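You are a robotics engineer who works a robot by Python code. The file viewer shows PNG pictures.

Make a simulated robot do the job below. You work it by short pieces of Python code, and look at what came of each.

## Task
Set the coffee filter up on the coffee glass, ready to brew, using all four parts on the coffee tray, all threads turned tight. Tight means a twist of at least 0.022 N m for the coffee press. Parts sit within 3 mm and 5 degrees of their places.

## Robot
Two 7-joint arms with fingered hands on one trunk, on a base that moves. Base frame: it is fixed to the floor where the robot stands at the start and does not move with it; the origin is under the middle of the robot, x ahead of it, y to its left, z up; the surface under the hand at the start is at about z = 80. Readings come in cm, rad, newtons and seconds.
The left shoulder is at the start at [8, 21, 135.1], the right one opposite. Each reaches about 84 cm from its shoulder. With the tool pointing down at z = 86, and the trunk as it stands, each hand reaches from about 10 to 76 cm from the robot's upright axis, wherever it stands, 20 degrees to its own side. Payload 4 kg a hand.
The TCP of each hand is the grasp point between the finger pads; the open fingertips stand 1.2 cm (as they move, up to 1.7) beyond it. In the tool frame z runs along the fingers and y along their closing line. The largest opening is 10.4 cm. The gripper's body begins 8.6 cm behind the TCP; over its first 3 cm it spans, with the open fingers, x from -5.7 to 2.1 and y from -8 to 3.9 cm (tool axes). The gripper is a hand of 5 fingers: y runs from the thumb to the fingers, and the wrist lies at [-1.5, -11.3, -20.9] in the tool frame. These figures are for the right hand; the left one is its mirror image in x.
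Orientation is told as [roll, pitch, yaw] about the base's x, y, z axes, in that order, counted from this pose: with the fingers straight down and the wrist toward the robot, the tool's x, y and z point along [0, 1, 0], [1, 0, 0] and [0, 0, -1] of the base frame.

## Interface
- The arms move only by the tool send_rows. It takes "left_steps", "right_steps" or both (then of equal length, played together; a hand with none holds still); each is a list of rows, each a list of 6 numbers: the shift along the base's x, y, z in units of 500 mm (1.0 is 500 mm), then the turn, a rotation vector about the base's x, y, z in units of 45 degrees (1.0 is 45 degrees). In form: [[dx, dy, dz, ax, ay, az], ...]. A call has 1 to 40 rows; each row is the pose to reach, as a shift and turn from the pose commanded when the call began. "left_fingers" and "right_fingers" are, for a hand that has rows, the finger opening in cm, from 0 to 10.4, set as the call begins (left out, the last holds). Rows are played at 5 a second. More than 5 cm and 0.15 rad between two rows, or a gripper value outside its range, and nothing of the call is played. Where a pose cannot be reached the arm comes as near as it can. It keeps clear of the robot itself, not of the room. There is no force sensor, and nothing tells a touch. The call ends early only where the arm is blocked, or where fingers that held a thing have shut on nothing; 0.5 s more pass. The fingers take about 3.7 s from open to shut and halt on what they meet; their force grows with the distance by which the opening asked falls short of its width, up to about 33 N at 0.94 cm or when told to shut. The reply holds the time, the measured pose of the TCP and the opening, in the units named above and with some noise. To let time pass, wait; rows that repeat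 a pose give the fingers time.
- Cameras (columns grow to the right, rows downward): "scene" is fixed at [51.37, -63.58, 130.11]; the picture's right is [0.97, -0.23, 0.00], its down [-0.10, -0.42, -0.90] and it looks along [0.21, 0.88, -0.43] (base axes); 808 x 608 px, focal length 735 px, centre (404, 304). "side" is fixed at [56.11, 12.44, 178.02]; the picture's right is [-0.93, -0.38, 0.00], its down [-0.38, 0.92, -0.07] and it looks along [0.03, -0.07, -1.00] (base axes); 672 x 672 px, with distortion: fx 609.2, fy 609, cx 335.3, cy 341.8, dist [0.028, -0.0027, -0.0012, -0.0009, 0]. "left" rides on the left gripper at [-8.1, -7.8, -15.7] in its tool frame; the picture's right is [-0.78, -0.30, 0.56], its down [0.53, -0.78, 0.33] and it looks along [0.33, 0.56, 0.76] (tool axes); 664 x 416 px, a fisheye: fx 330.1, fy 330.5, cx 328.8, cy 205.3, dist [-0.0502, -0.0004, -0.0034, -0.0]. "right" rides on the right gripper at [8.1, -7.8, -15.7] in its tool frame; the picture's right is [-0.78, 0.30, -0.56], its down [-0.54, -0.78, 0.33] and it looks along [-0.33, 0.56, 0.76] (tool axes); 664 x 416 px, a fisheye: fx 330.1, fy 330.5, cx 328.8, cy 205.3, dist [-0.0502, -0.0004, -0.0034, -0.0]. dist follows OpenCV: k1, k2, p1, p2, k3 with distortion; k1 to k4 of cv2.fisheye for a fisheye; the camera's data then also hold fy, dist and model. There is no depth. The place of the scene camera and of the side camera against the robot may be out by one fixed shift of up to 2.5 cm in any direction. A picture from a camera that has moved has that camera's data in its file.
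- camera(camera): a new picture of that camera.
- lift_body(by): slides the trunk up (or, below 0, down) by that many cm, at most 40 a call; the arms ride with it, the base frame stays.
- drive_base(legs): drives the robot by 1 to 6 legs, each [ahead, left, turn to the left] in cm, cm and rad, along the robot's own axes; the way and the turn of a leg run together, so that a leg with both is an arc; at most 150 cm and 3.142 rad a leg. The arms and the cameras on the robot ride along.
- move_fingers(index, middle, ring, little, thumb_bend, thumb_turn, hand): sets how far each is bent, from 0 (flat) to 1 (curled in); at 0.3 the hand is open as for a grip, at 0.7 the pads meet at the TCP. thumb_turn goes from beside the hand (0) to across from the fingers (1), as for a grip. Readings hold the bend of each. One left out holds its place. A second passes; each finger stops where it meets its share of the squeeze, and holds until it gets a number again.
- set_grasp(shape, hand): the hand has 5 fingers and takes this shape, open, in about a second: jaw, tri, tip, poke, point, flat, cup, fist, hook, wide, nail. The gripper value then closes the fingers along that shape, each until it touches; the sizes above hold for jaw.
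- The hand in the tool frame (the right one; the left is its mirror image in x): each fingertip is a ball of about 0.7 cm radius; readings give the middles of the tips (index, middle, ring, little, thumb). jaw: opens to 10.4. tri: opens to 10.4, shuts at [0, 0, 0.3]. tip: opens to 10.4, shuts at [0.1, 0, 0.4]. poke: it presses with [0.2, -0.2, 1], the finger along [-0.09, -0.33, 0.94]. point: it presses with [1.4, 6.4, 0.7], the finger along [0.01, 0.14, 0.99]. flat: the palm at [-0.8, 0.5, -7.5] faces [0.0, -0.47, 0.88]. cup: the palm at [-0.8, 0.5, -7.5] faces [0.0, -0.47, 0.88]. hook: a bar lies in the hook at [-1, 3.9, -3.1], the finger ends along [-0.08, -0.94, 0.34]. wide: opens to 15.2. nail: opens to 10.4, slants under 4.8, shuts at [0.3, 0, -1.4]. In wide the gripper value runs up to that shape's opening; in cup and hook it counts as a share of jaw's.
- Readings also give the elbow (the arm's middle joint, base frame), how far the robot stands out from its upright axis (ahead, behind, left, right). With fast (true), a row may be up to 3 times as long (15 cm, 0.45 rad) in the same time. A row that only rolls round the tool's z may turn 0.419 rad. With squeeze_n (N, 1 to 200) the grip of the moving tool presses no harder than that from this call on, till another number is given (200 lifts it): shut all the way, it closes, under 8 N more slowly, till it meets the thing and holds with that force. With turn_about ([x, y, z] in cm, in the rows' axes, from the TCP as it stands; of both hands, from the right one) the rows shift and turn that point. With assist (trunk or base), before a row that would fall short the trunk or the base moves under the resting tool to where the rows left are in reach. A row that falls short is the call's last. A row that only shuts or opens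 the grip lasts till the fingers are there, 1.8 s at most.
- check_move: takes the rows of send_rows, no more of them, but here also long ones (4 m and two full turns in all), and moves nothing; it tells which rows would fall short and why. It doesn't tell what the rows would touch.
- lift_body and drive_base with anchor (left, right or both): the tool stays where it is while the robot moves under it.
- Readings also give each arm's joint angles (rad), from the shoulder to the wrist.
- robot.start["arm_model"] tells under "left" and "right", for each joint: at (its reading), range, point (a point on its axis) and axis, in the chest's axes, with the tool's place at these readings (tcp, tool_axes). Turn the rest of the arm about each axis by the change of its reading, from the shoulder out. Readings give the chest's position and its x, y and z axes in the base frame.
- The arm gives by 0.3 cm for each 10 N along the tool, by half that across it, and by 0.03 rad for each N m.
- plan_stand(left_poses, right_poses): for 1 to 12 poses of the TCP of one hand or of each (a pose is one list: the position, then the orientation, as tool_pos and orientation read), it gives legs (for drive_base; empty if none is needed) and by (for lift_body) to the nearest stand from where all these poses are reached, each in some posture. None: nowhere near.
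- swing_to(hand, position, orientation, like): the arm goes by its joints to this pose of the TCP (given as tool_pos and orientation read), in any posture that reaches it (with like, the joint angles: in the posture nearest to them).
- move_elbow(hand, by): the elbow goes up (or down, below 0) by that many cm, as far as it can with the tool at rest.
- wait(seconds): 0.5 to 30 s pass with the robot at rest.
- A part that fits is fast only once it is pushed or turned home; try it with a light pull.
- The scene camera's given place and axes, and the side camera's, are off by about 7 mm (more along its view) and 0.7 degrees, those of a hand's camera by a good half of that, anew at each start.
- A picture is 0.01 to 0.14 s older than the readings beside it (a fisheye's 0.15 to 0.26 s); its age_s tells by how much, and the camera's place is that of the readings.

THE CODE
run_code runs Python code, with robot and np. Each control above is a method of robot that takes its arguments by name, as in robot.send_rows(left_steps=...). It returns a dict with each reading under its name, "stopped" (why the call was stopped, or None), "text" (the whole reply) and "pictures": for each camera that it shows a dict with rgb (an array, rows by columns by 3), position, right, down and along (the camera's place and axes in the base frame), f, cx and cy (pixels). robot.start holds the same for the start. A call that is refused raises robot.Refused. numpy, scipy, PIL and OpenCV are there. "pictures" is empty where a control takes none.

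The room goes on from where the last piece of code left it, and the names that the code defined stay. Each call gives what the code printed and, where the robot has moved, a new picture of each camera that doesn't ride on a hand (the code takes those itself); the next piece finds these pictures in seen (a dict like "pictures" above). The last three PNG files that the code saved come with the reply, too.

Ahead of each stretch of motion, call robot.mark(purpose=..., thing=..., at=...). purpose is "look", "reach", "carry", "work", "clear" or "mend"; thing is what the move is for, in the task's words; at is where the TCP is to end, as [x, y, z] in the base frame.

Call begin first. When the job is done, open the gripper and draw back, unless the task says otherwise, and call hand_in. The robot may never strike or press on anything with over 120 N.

Request:
begin()

```text
The code runs in /workdir/runs/start0.
time_s: 0.0
left_tool_pos: [44.34, 23.96, 111.31]
left_orientation: [0.0, 0.002, 0.0]
left_finger_gap: 10.38
left_shape: jaw
left_bend: [0.3, 0.3, 0.3, 0.3, 0.3, 0.97]
left_fingertips: [[-0.58, 5.73, 0.27], [1.08, 5.89, 0.31], [2.77, 6.03, -0.08], [4.32, 5.64, -1.82], [-0.09, -5.86, 0.15]]
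left_joint angles: [0.171, 0.394, 0.014, 2.142, 0.112, -1.895, -0.115]
left_elbow: [17.45, 22.71, 106.55]
right_tool_pos: [47.34, -19.89, 115.29]
right_orientation: [0.002, 0.001, -0.001]
right_finger_gap: 10.36
right_shape: jaw
right_bend: [0.3, 0.3, 0.3, 0.3, 0.3, 0.97]
right_fingertips: [[0.59, 5.81, 0.31], [-1.1, 5.97, 0.37], [-2.83, 5.84, 0.07], [-4.29, 5.69, -1.88], [-0.01, -5.81, 0.28]]
right_joint angles: [0.101, 0.583, -0.096, 2.056, 0.059, -1.988, 0.042]
right_elbow: [22.88, -22.75, 109.0]
trunk travel left (down, up): [-72.6, 11.4]
robot x, y, heading: [0.28, 0.01, -0.003]
stands out: [54.8, 27.0, 30.3, 28.1]
chest position: [0.26, 0.09, 135.1]
chest axes: [[1.0, 0.0, -0.0023], [0.0, 1.0, -0.0001], [0.0023, 0.0001, 1.0]]
at 0 s; pictures: scene, side
```

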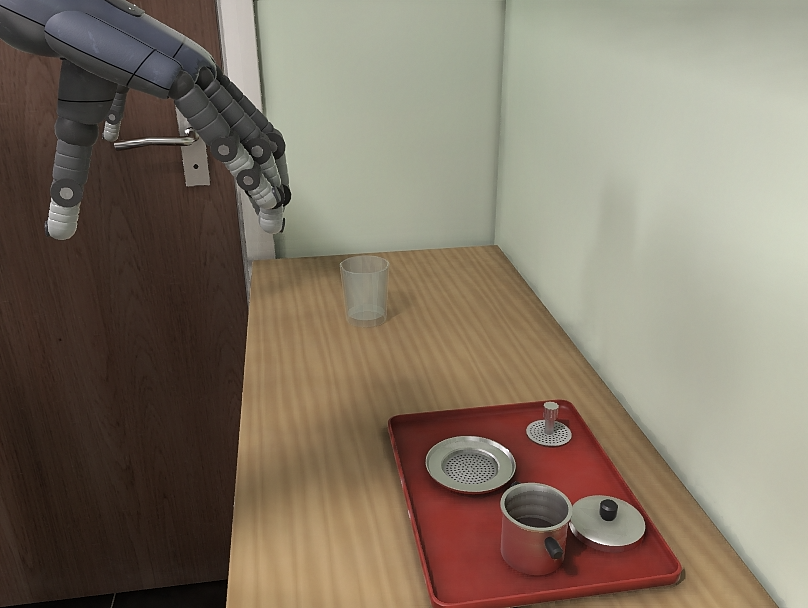

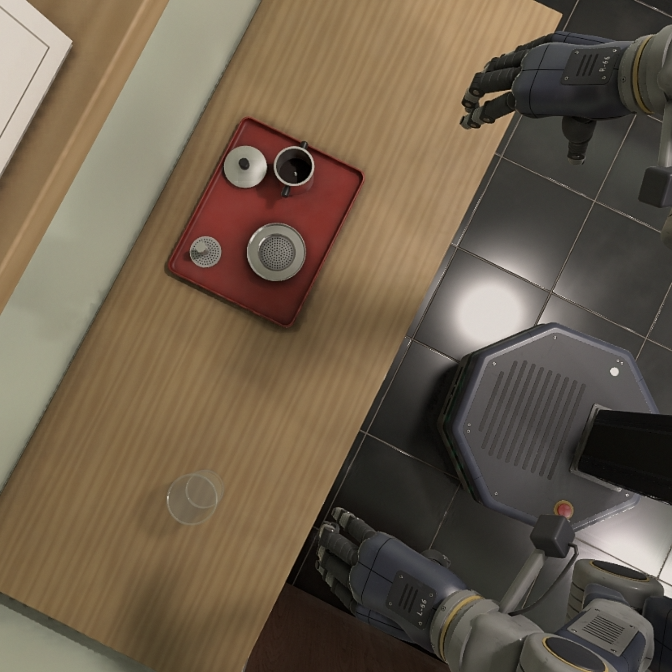

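```python
import cv2, numpy as np
from PIL import Image
print(robot.start.keys())
P=robot.start['pictures']
for k,v in P.items():
    print(k,{a:(b if a!='rgb' else b.shape) for a,b in v.items()})
print(robot.start['arm_model'])
def crop(p,x0,y0,x1,y1,s,name):
    im=p['rgb'][y0:y1,x0:x1]
    im=cv2.resize(im,None,fx=s,fy=s,interpolation=cv2.INTER_CUBIC)
    Image.fromarray(im).save(name)
crop(P['scene'],400,380,700,608,4,'a.png')
crop(P['side'],160,110,370,330,5,'b.png')
```

```text
dict_keys(['stopped', 'text', 'time_s', 'left_tool_pos', 'left_orientation', 'left_finger_gap', 'left_shape', 'left_bend', 'left_fingertips', 'left_joint angles', 'left_elbow', 'right_tool_pos', 'right_orientation', 'right_finger_gap', 'right_shape', 'right_bend', 'right_fingertips', 'right_joint angles', 'right_elbow', 'trunk travel left (down, up)', 'robot x, y, heading', 'stands out', 'chest position', 'chest axes', 'pictures', 'arm_model'])
scene {'position': array([ 51.37, -63.58, 130.11]), 'right': array([ 0.9729, -0.2312,  0.    ]), 'down': array([-0.0999, -0.4204, -0.9018]), 'along': array([ 0.2085,  0.8774, -0.4321]), 'f': 734.7, 'cx': 404.0, 'cy': 304.0, 'age_s': 0.073, 'rgb': (608, 808, 3)}
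right {'position': array([ 39.34, -11.95, 130.94]), 'right': array([ 0.2933, -0.777 ,  0.5569]), 'down': array([-0.7774, -0.5329, -0.3341]), 'along': array([ 0.5564, -0.3349, -0.7604]), 'f': 330.1, 'cx': 328.8, 'cy': 205.3, 'fy': 330.5, 'dist': array([-0.0502, -0.0004, -0.0034, -0.    ]), 'model': 'fisheye', 'age_s': 0.199, 'rgb': (416, 664, 3)}
left {'position': array([ 36.47,  16.03, 127.16]), 'right': array([-0.2971, -0.7759, -0.5565]), 'down': array([-0.7772,  0.535 , -0.3312]), 'along': array([ 0.5548,  0.3341, -0.7621]), 'f': 330.1, 'cx': 328.8, 'cy': 205.3, 'fy': 330.5, 'dist': array([-0.0502, -0.0004, -0.0034, -0.    ]), 'model': 'fisheye', 'age_s': 0.195, 'rgb': (416, 664, 3)}
side {'position': array([ 56.11,  12.44, 178.02]), 'right': array([-0.9265, -0.3763,  0.    ]), 'down': array([-0.3753,  0.9241, -0.0722]), 'along': array([ 0.0272, -0.0669, -0.9974]), 'f': 609.2, 'cx': 335.3, 'cy': 341.8, 'fy': 609.0, 'dist': array([ 0.028 , -0.0027, -0.0012, -0.0009,  0.    ]), 'model': 'radial', 'age_s': 0.104, 'rgb': (672, 672, 3)}
{'left': {'at': [0.17139, 0.39427, 0.01326, 2.141, 0.11205, -1.8949, -0.11449], 'range': [[-1.8675, 1.8675], [-1.15192, 2.16421], [-2.56563, 2.56563], [0.03491, 2.56563], [-2.86234, 2.86234], [-2.00713, 2.00713], [-3.00197, 3.00197]], 'point': [[7.68, 20.99, 7.03], [7.69, 20.99, 0.03], [11.12, 21.58, -8.27], [17.3, 22.62, -28.42], [21.03, 23.36, -19.38], [32.41, 25.57, -2.59], [36.64, 25.57, -8.17]], 'axis': [[-0.0023, -0.0001, 1.0], [0.1706, -0.9853, 0.0003], [-0.3806, -0.0656, 0.9224], [0.1826, -0.9832, 0.0054], [-0.5576, -0.1081, -0.823], [0.0909, -0.9935, 0.069], [-0.6045, 0.0, 0.7966]], 'slides': [False, False, False, False, False, False, False], 'tcp': [43.83, 24.07, -23.47], 'tool_axes': [[0.0001, 1.0, 0.0001], [1.0, -0.0001, 0.0034],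 [0.0034, 0.0001, -1.0]]}, 'right': {'at': [0.10071, 0.58311, -0.09599, 2.056, 0.05969, -1.98776, 0.04171], 'range': [[-1.8675, 1.8675], [-1.15192, 2.16421], [-2.56563, 2.56563], [0.03491, 2.56563], [-2.86234, 2.86234], [-2.00713, 2.00713], [-3.00197, 3.00197]], 'point': [[7.68, -21.01, 7.03], [7.69, -21.01, 0.03], [12.64, -21.51, -7.48], [22.51, -22.69, -26.08], [25.39, -22.26, -16.72], [35.23, -21.52, 1.14], [39.47, -21.52, -4.43]], 'axis': [[0.0023, 0.0001, -1.0], [-0.1005, -0.9949, -0.0003], [0.5497, -0.0553, -0.8335], [-0.0206, -0.9984, 0.0526], [0.4823, 0.0362, 0.8752], [0.0317, -0.9992, 0.0238], [0.605, 0.0002, -0.7962]], 'slides': [False, False, False, False, False, False, False], 'tcp': [46.67, -20.01, -19.74], 'tool_axes': [[0.0015, 1.0, 0.0014], [1.0, -0.0015, 0.004], [0.004, 0.0014, -1.0]]}}
at 0 s; pictures: a.png, b.png
```

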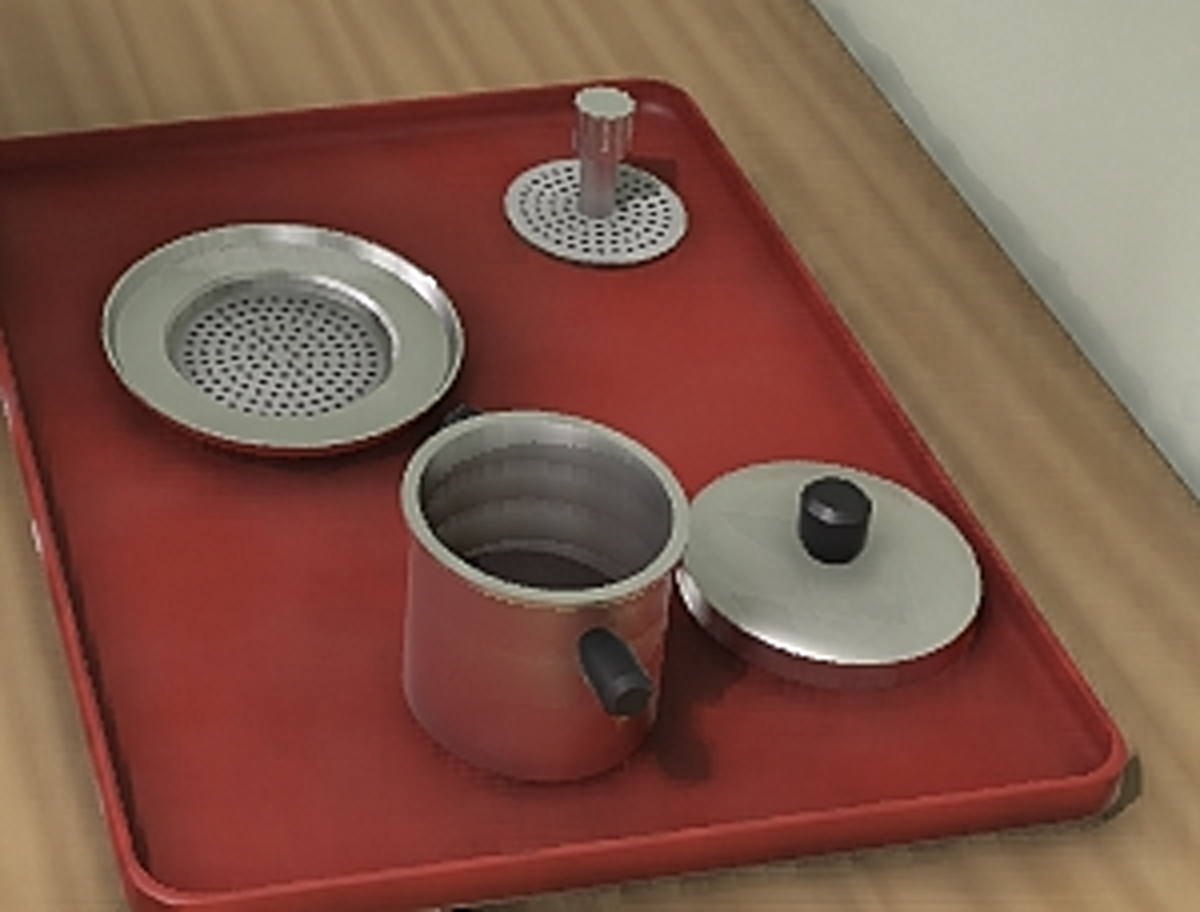

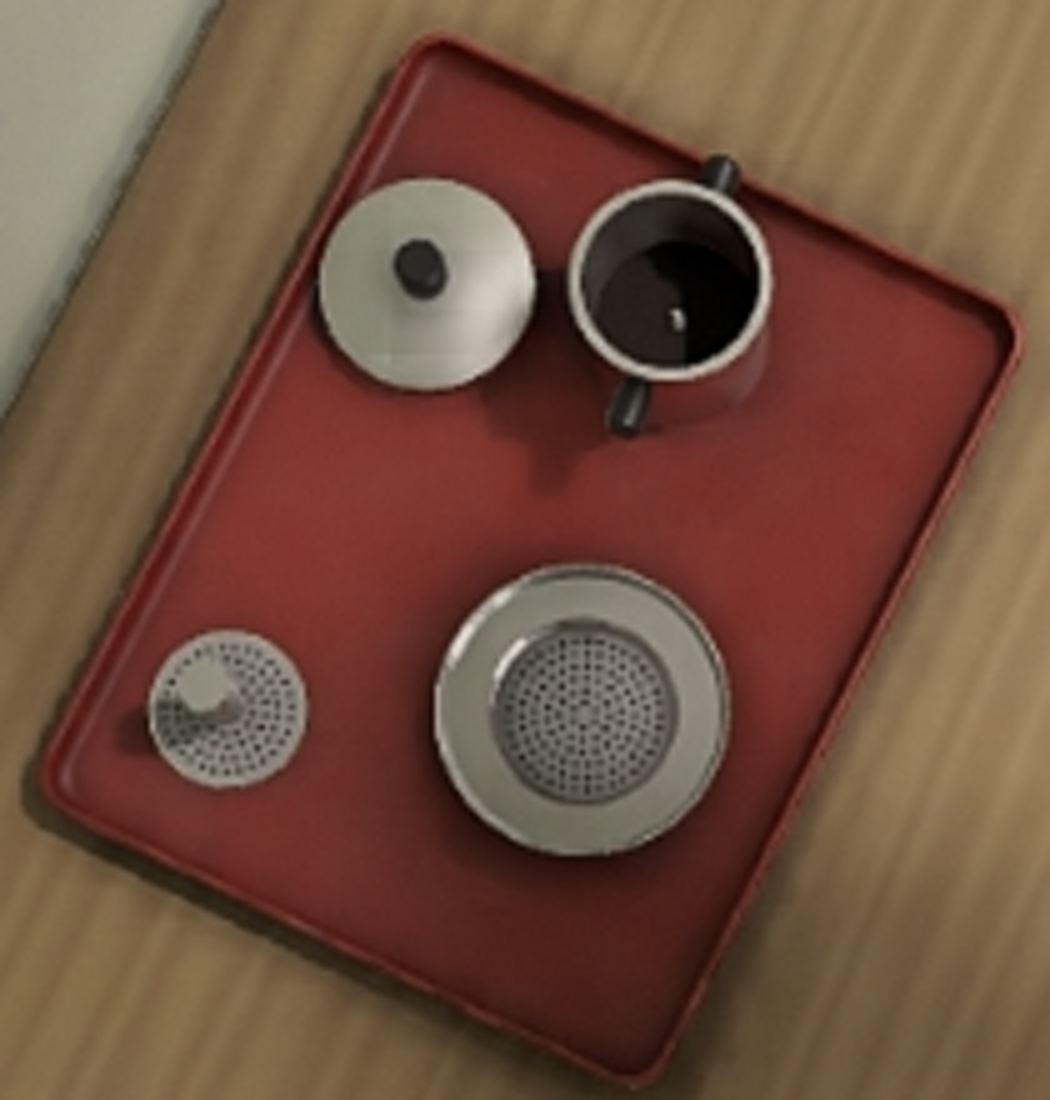

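```python
def grab(cam,n=1):
    r=robot.camera(camera=cam)
    p=dict(r['pictures'][cam])
    if n>1:
        acc=p['rgb'].astype(np.float32)
        for i in range(n-1):
            acc+=robot.camera(camera=cam)['pictures'][cam]['rgb']
        p['rgb']=np.clip(acc/n+0.5,0,255).astype(np.uint8)
    p['r']={k:v for k,v in r.items() if k not in('pictures','text')}
    return p
r=robot.camera(camera='right'); print(r['text'])
L0=grab('left');R0=grab('right')
crop(L0,0,0,664,416,2,'a.png');crop(R0,0,0,664,416,2,'b.png')
print(L0['r'])
```

```text
taken
{'stopped': None, 'taken': ''}
at 0 s; pictures: a.png, b.png
```

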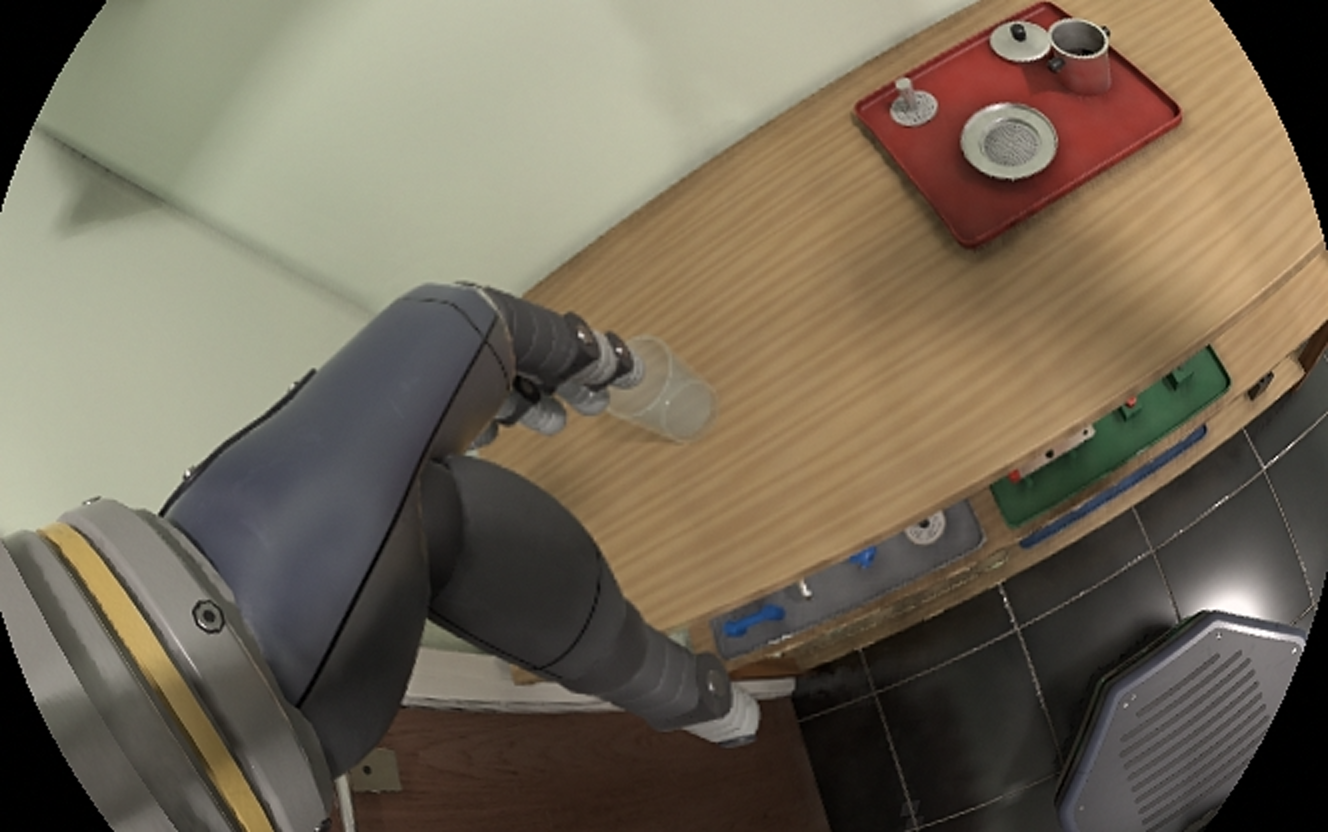

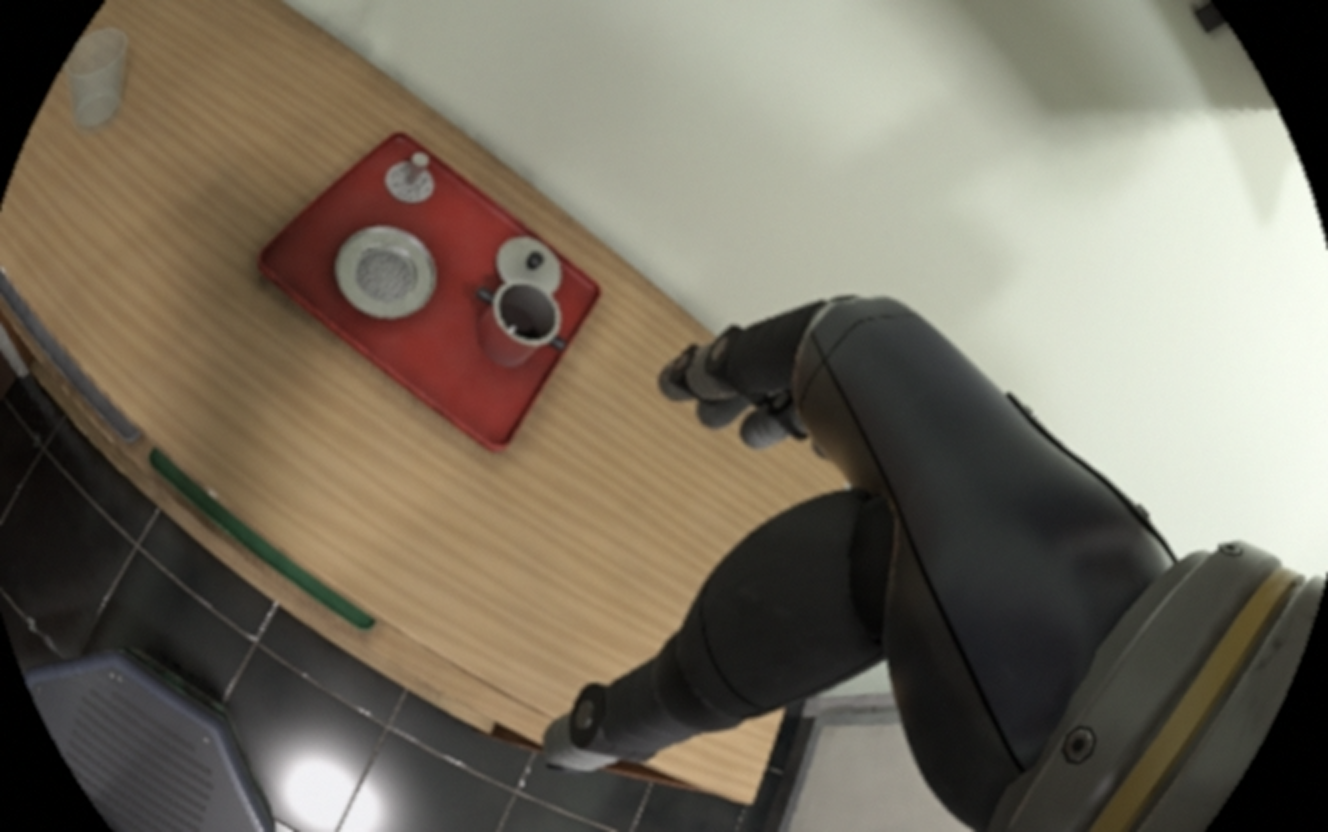

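```python
from scipy.spatial.transform import Rotation as Rot
from scipy.optimize import least_squares
def camR(p): 
    M=np.array([p['right'],p['down'],p['along']],float).T
    U,_,Vt=np.linalg.svd(M); return U@Vt
def proj(p,X,R=None,t=None):
    X=np.atleast_2d(np.array(X,float))
    if R is None: R=camR(p)
    if t is None: t=np.array(p['position'],float)
    c=(X-t)@R
    fx=p['f'];fy=p.get('fy',fx); m=p.get('model')
    if m=='fisheye':
        r=np.hypot(c[:,0],c[:,1])+1e-12; th=np.arctan2(r,c[:,2]);k=p['dist']
        td=th*(1+k[0]*th**2+k[1]*th**4+k[2]*th**6+k[3]*th**8)
        x=c[:,0]/r*td;y=c[:,1]/r*td
    else:
        x=c[:,0]/c[:,2];y=c[:,1]/c[:,2]
        if m=='radial':
            k1,k2,p1,p2,k3=p['dist'];r2=x*x+y*y;g=1+k1*r2+k2*r2**2+k3*r2**3
            x,y=x*g+2*p1*x*y+p2*(r2+2*x*x),y*g+p1*(r2+2*y*y)+2*p2*x*y
    return np.c_[fx*x+p['cx'],fy*y+p['cy']]
def ray(p,uv,R=None):
    uv=np.atleast_2d(np.array(uv,float))
    if R is None: R=camR(p)
    fx=p['f'];fy=p.get('fy',fx); m=p.get('model')
    x=(uv[:,0]-p['cx'])/fx;y=(uv[:,1]-p['cy'])/fy
    if m=='fisheye':
        td=np.hypot(x,y)+1e-12;th=td.copy();k=p['dist']
        for i in range(30): th=td/(1+k[0]*th**2+k[1]*th**4+k[2]*th**6+k[3]*th**8)
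        d=np.c_[x/td*np.sin(th),y/td*np.sin(th),np.cos(th)]
    else:
        if m=='radial':
            K=np.array([[fx,0,p['cx']],[0,fy,p['cy']],[0,0,1]])
            q=cv2.undistortPoints(uv.reshape(-1,1,2),K,np.array(p['dist'])).reshape(-1,2);x,y=q[:,0],q[:,1]
        d=np.c_[x,y,np.ones_like(x)];d/=np.linalg.norm(d,axis=1)[:,None]
    return d@R.T
def onz(p,uv,z):
    d=ray(p,uv);t=np.array(p['position']);return t+d*((z-t[2])/d[:,2])[:,None]
def tri(obs):
    A=np.zeros((3,3));b=np.zeros(3)
    for p,uv in obs:
        d=ray(p,uv)[0];M=np.eye(3)-np.outer(d,d);A+=M;b+=M@np.array(p['position'])
    X=np.linalg.solve(A,b)
    return X,[np.round(proj(p,X)[0]-uv,1) for p,uv in obs]
def gcrop(p,x0,y0,x1,y1,s,name,step=10,pts=None,curves=None,gain=1.0,ret=False):
    rgb=p['rgb']
    H,W=rgb.shape[:2]
    # pixel centre (u,v) maps to ((u-x0+0.5)*s-0.5)
    M=np.array([[s,0,(-x0+0.5)*s-0.5],[0,s,(-y0+0.5)*s-0.5]],float)
    im=cv2.warpAffine(rgb,M,(int((x1-x0)*s),int((y1-y0)*s)),flags=cv2.INTER_CUBIC)
    if gain!=1.0: im=np.clip(255*(im/255.)**(1/gain),0,255).astype(np.uint8)
    im=np.ascontiguousarray(im)
    f=lambda u,v:((u-x0+0.5)*s-0.5,(v-y0+0.5)*s-0.5)
    if step:
        for u in range(int(np.ceil(x0/step))*step,int(x1),step):
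            a=int(round(f(u,0)[0]));cv2.line(im,(a,0),(a,8),(255,255,0),1);cv2.putText(im,str(u),(a-12,20),0,0.38,(255,255,0),1)
            for v in range(int(np.ceil(y0/step))*step,int(y1),step):
                b=int(round(f(0,v)[1]));cv2.circle(im,(a,b),1,(0,255,255),-1)
        for v in range(int(np.ceil(y0/step))*step,int(y1),step):
            b=int(round(f(0,v)[1]));cv2.line(im,(0,b),(8,b),(255,255,0),1);cv2.putText(im,str(v),(10,b+4),0,0.38,(255,255,0),1)
    if pts is not None:
        for u,v in pts:
            a,b=f(u,v);cv2.drawMarker(im,(int(round(a)),int(round(b))),(0,255,0),cv2.MARKER_CROSS,9,1)
    if curves is not None:
        for c in curves:
            for u,v in c:
                a,b=f(u,v)
                if abs(a)<5000 and abs(b)<5000: cv2.circle(im,(int(round(a)),int(round(b))),1,(0,255,0),-1)
    if ret: return im
    Image.fromarray(im).save(name)
S0=grab('scene',12);T0=grab('side',12);L0=grab('left',12);R0=grab('right',12)
print(np.abs(S0['rgb'].astype(int)-P['scene']['rgb']).mean())
for p in (L0,R0): print(p['position'],p['right'],p['along'])
gcrop(S0,380,385,700,608,4,'a.png',20)
gcrop(T0,160,110,370,335,5,'b.png',20)
gcrop(L0,420,0,600,130,7,'c.png',20)
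```

```text
0.6092759358172659
[ 36.47  16.03 127.16] [-0.2971 -0.7759 -0.5565] [ 0.5548  0.3341 -0.7621]
[ 39.34 -11.95 130.94] [ 0.2933 -0.777   0.5569] [ 0.5564 -0.3349 -0.7604]
at 0 s; pictures: a.png, b.png, c.png
```

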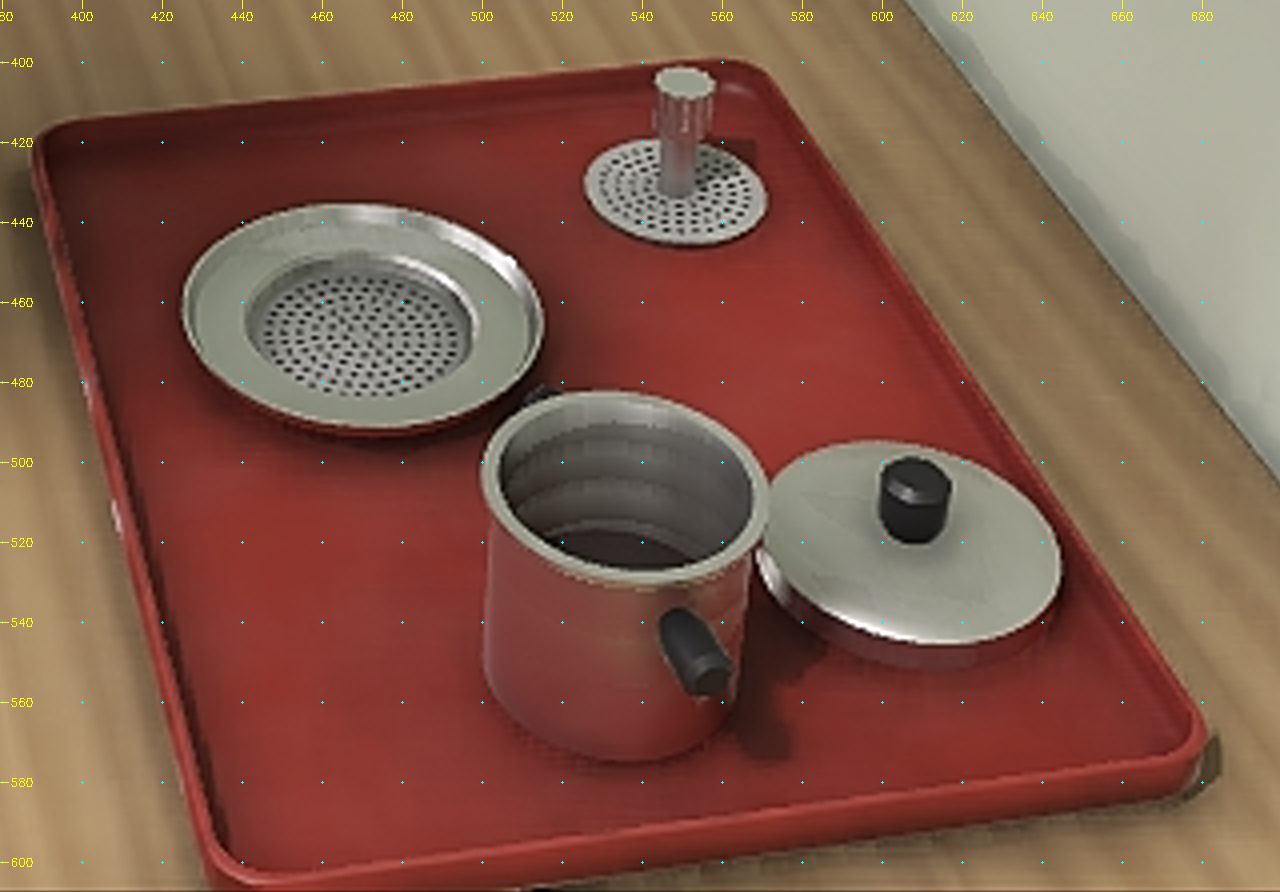

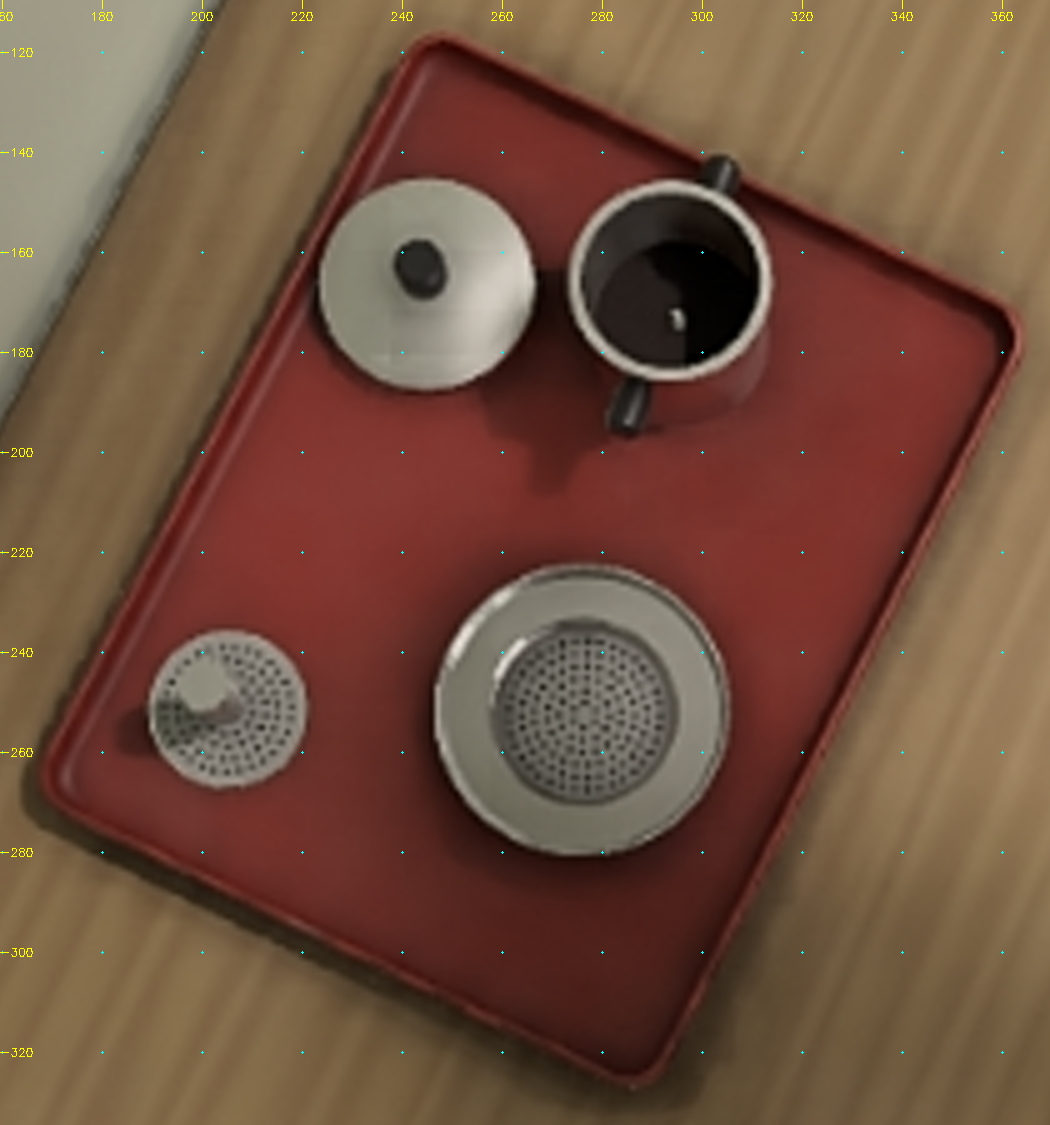

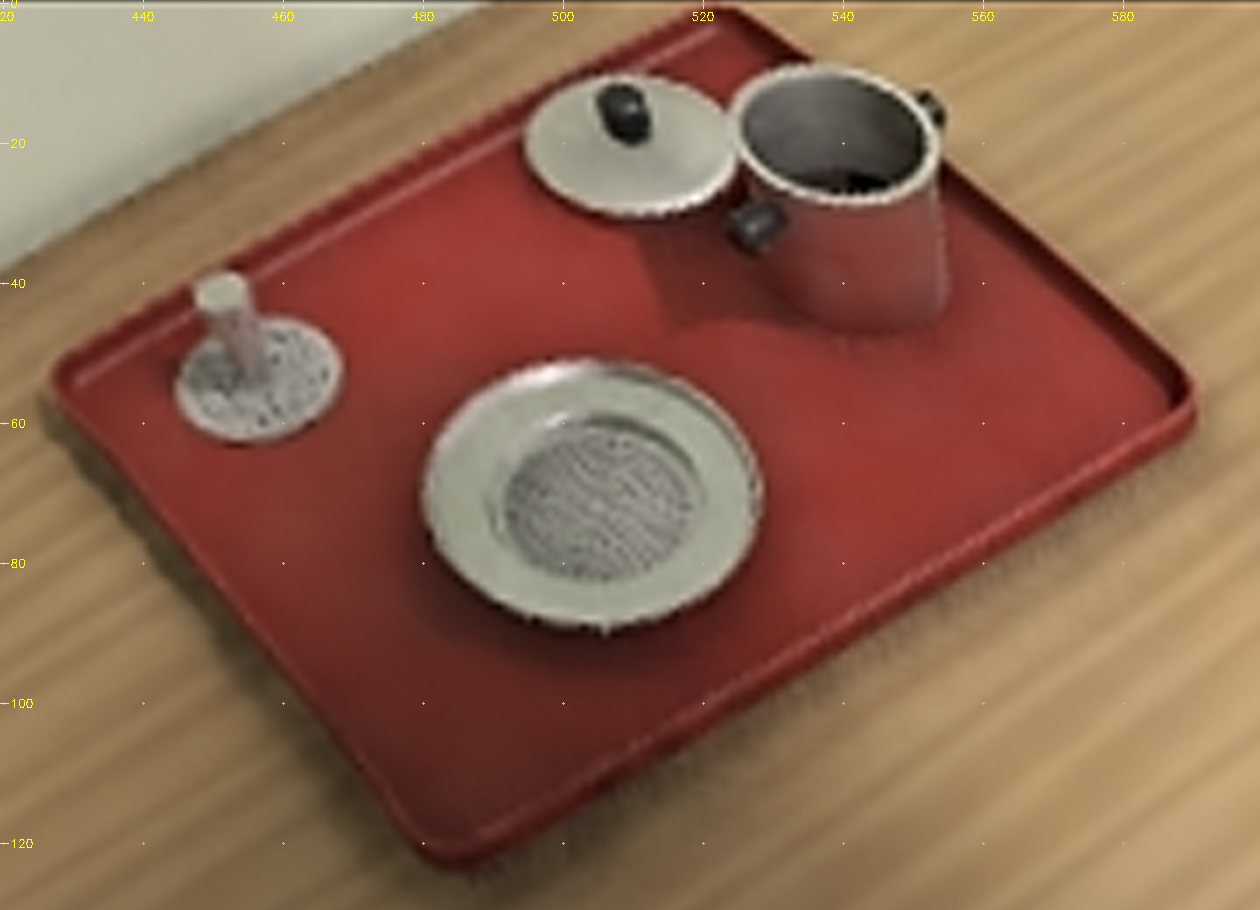

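```python
gcrop(R0,120,55,310,235,6,'a.png',20)
ims=[gcrop(S0,325,245,405,335,7,'',20,ret=True),gcrop(T0,155,450,235,540,7,'',20,ret=True)]
Image.fromarray(np.hstack(ims)).save('b.png')
ims=[gcrop(L0,290,150,370,240,7,'',20,ret=True),gcrop(R0,10,0,90,90,7,'',20,ret=True)]
Image.fromarray(np.hstack(ims)).save('c.png')
```

```text
at 0 s; pictures: a.png, b.png, c.png
```

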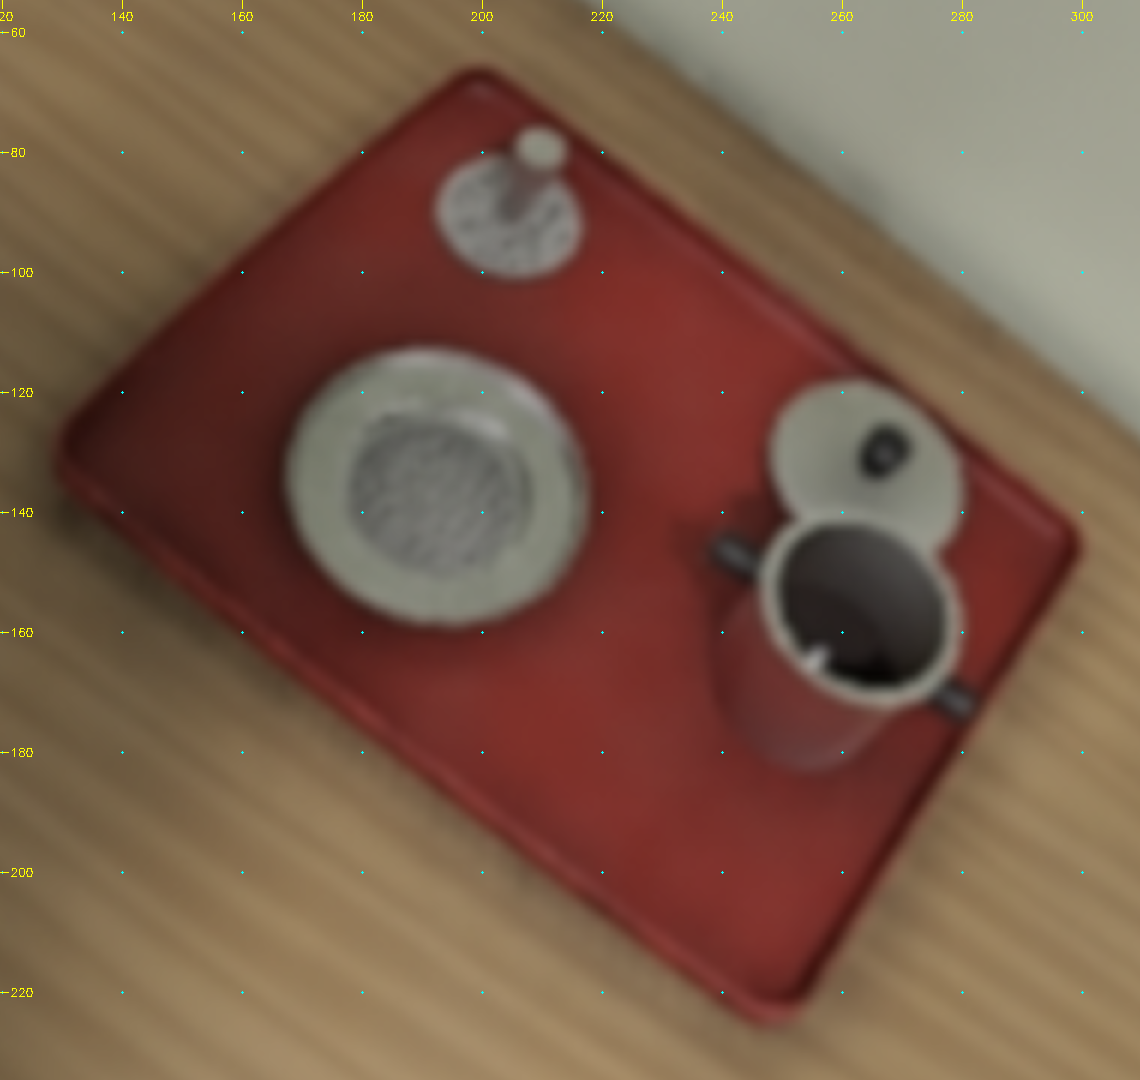

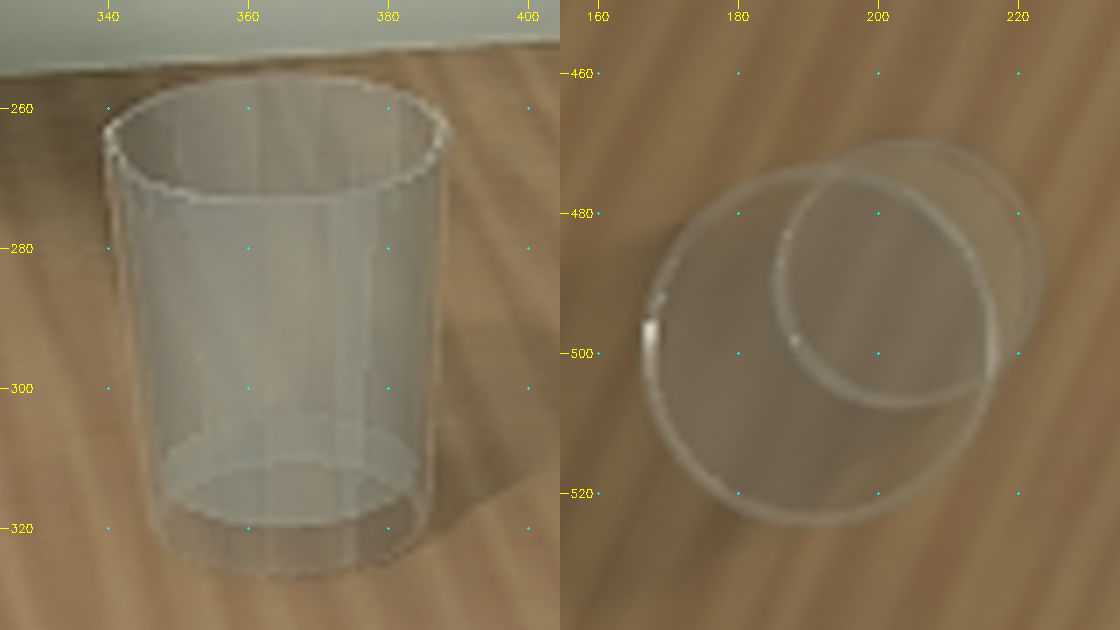

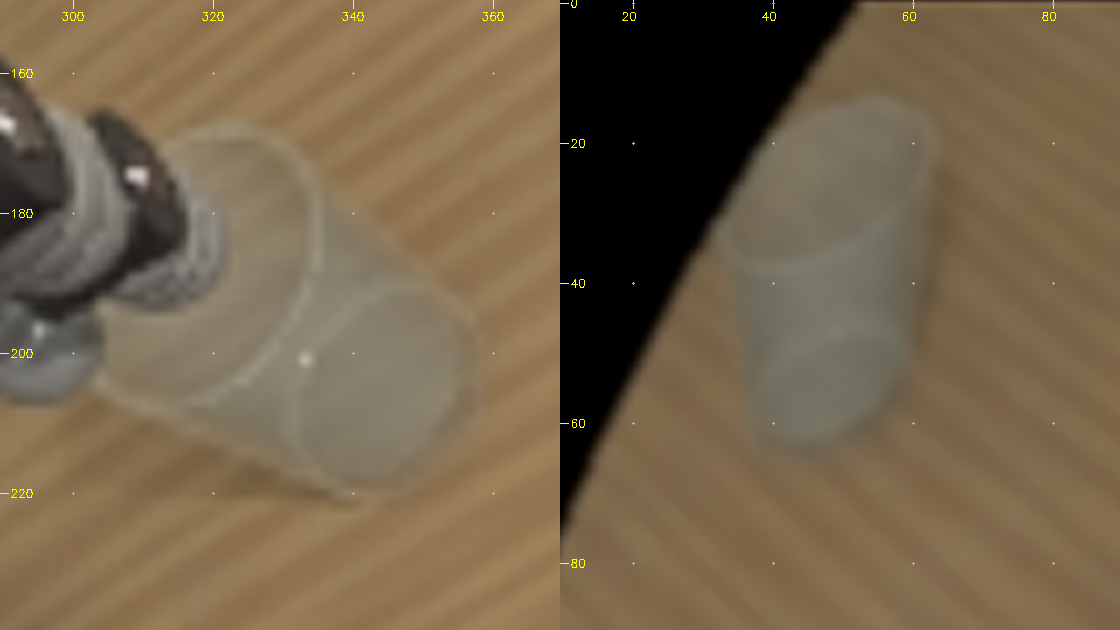

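```python
for p,n in((S0,'scene'),(T0,'side'),(L0,'left'),(R0,'right')): p['name']=n
pts0={'plate':[(470.2,463.5),(276,251.3),(504.3,70),(192.5,135.7)],
'ptop':[(550.6,405),(200.2,246.3),(451.2,41.3),(209.8,79.5)],
'pdisc':[(548.5,432),(205,251.3),(456.5,53.5),(204.5,90.7)],
'crim':[(536,506),(293.5,165.5),(538.7,18.5),(263,156)],
'lid':[(607,519.5),(245,166.3),(510,20),(264,133.5)],
'grim':[(364,264),(191.7,499),(319,187),(47.5,25.5)]}
cams=[S0,T0,L0,R0]
for k,v in pts0.items():
    print(k,'fixed',*tri(list(zip(cams,v))[:2]),'hand',*tri(list(zip(cams,v))[2:]))
CN=['scene','side','left','right']
CAL={n:np.zeros(6) for n in CN}
def pose(p,cal=None):
    c=(cal or CAL)[p['name']];R=camR(p)
    return R@Rot.from_rotvec(c[3:]).as_matrix(), np.array(p['position'])+R@c[:3]
def cproj(p,X,cal=None):
    R,t=pose(p,cal);return proj(p,X,R,t)
def conz(p,uv,z):
    R,t=pose(p);d=ray(p,uv,R);return t+d*((z-t[2])/d[:,2])[:,None]
def ctri(obs):
    A=np.zeros((3,3));b=np.zeros(3)
    for p,uv in obs:
        R,t=pose(p);d=ray(p,uv,R)[0];M=np.eye(3)-np.outer(d,d);A+=M;b+=M@t
    X=np.linalg.solve(A,b)
    return X,[np.round(cproj(p,X)[0]-uv,1) for p,uv in obs]
RB=np.array([[0,1,0],[1,0,0],[0,0,-1.]]).T
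def toolR(o): return Rot.from_euler('xyz',o).as_matrix()@RB
def tips(r,h): return np.array(r[h+'_tool_pos'])+np.array(r[h+'_fingertips'])@toolR(r[h+'_orientation']).T
st=robot.start
tl,tr=tips(st,'left'),tips(st,'right')
gcrop(S0,30,90,310,260,4,'a.png',20,pts=cproj(S0,np.r_[tl,tr]))
ims=[gcrop(T0,440,70,600,180,5,'',20,pts=cproj(T0,tr),ret=True),gcrop(T0,300,490,460,600,5,'',20,pts=cproj(T0,tl),ret=True)]
Image.fromarray(np.vstack(ims)).save('b.png')
ims=[gcrop(L0,220,140,400,390,4,'',20,pts=cproj(L0,tl),ret=True),gcrop(R0,260,150,440,400,4,'',20,pts=cproj(R0,tr),ret=True)]
Image.fromarray(np.hstack(ims)).save('c.png')
```

```text
plate fixed [72.91791674 -3.95504175 81.19831074] [array([ 1.5, -0.3]), array([0.8, 0.6])] hand [71.34129453 -4.61763435 82.03788027] [array([1.6, 1.6]), array([ 0.9, -2.1])]
ptop fixed [83.62526606  0.28926928 84.20855105] [array([ 1.2, -0.3]), array([0.7, 0.6])] hand [81.68092042 -0.55711322 85.05139732] [array([1.3, 1.2]), array([ 0.7, -1.6])]
pdisc fixed [83.68578715  0.26895495 80.53523719] [array([ 1.1, -0.3]), array([0.6, 0.5])] hand [81.67553959 -0.54646532 81.57025379] [array([1.3, 1.3]), array([ 0.8, -1.6])]
crim fixed [ 74.73926281 -16.59124293  85.75245745] [array([ 1.6, -0.3]), array([0.8, 0.6])] hand [ 73.20835956 -17.03408115  86.33834707] [array([1.7, 1.7]), array([ 1. , -2.3])]
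lid fixed [ 82.99559609 -14.98459615  81.06685341] [array([ 0.8, -0.2]), array([0.4, 0.3])] hand [ 81.15750004 -15.42142593  81.83864591] [array([1.5, 1.4]), array([ 0.9, -1.9])]
grim fixed [68.97345871 35.27616983 88.64313168] [array([ 1.1, -0.2]), array([1. , 0.6])] hand [66.60433837 32.33644318 90.75444607] [array([0.9, 0.9]), array([ 0.4, -1. ])]
at 0 s; pictures: a.png, b.png, c.png
```

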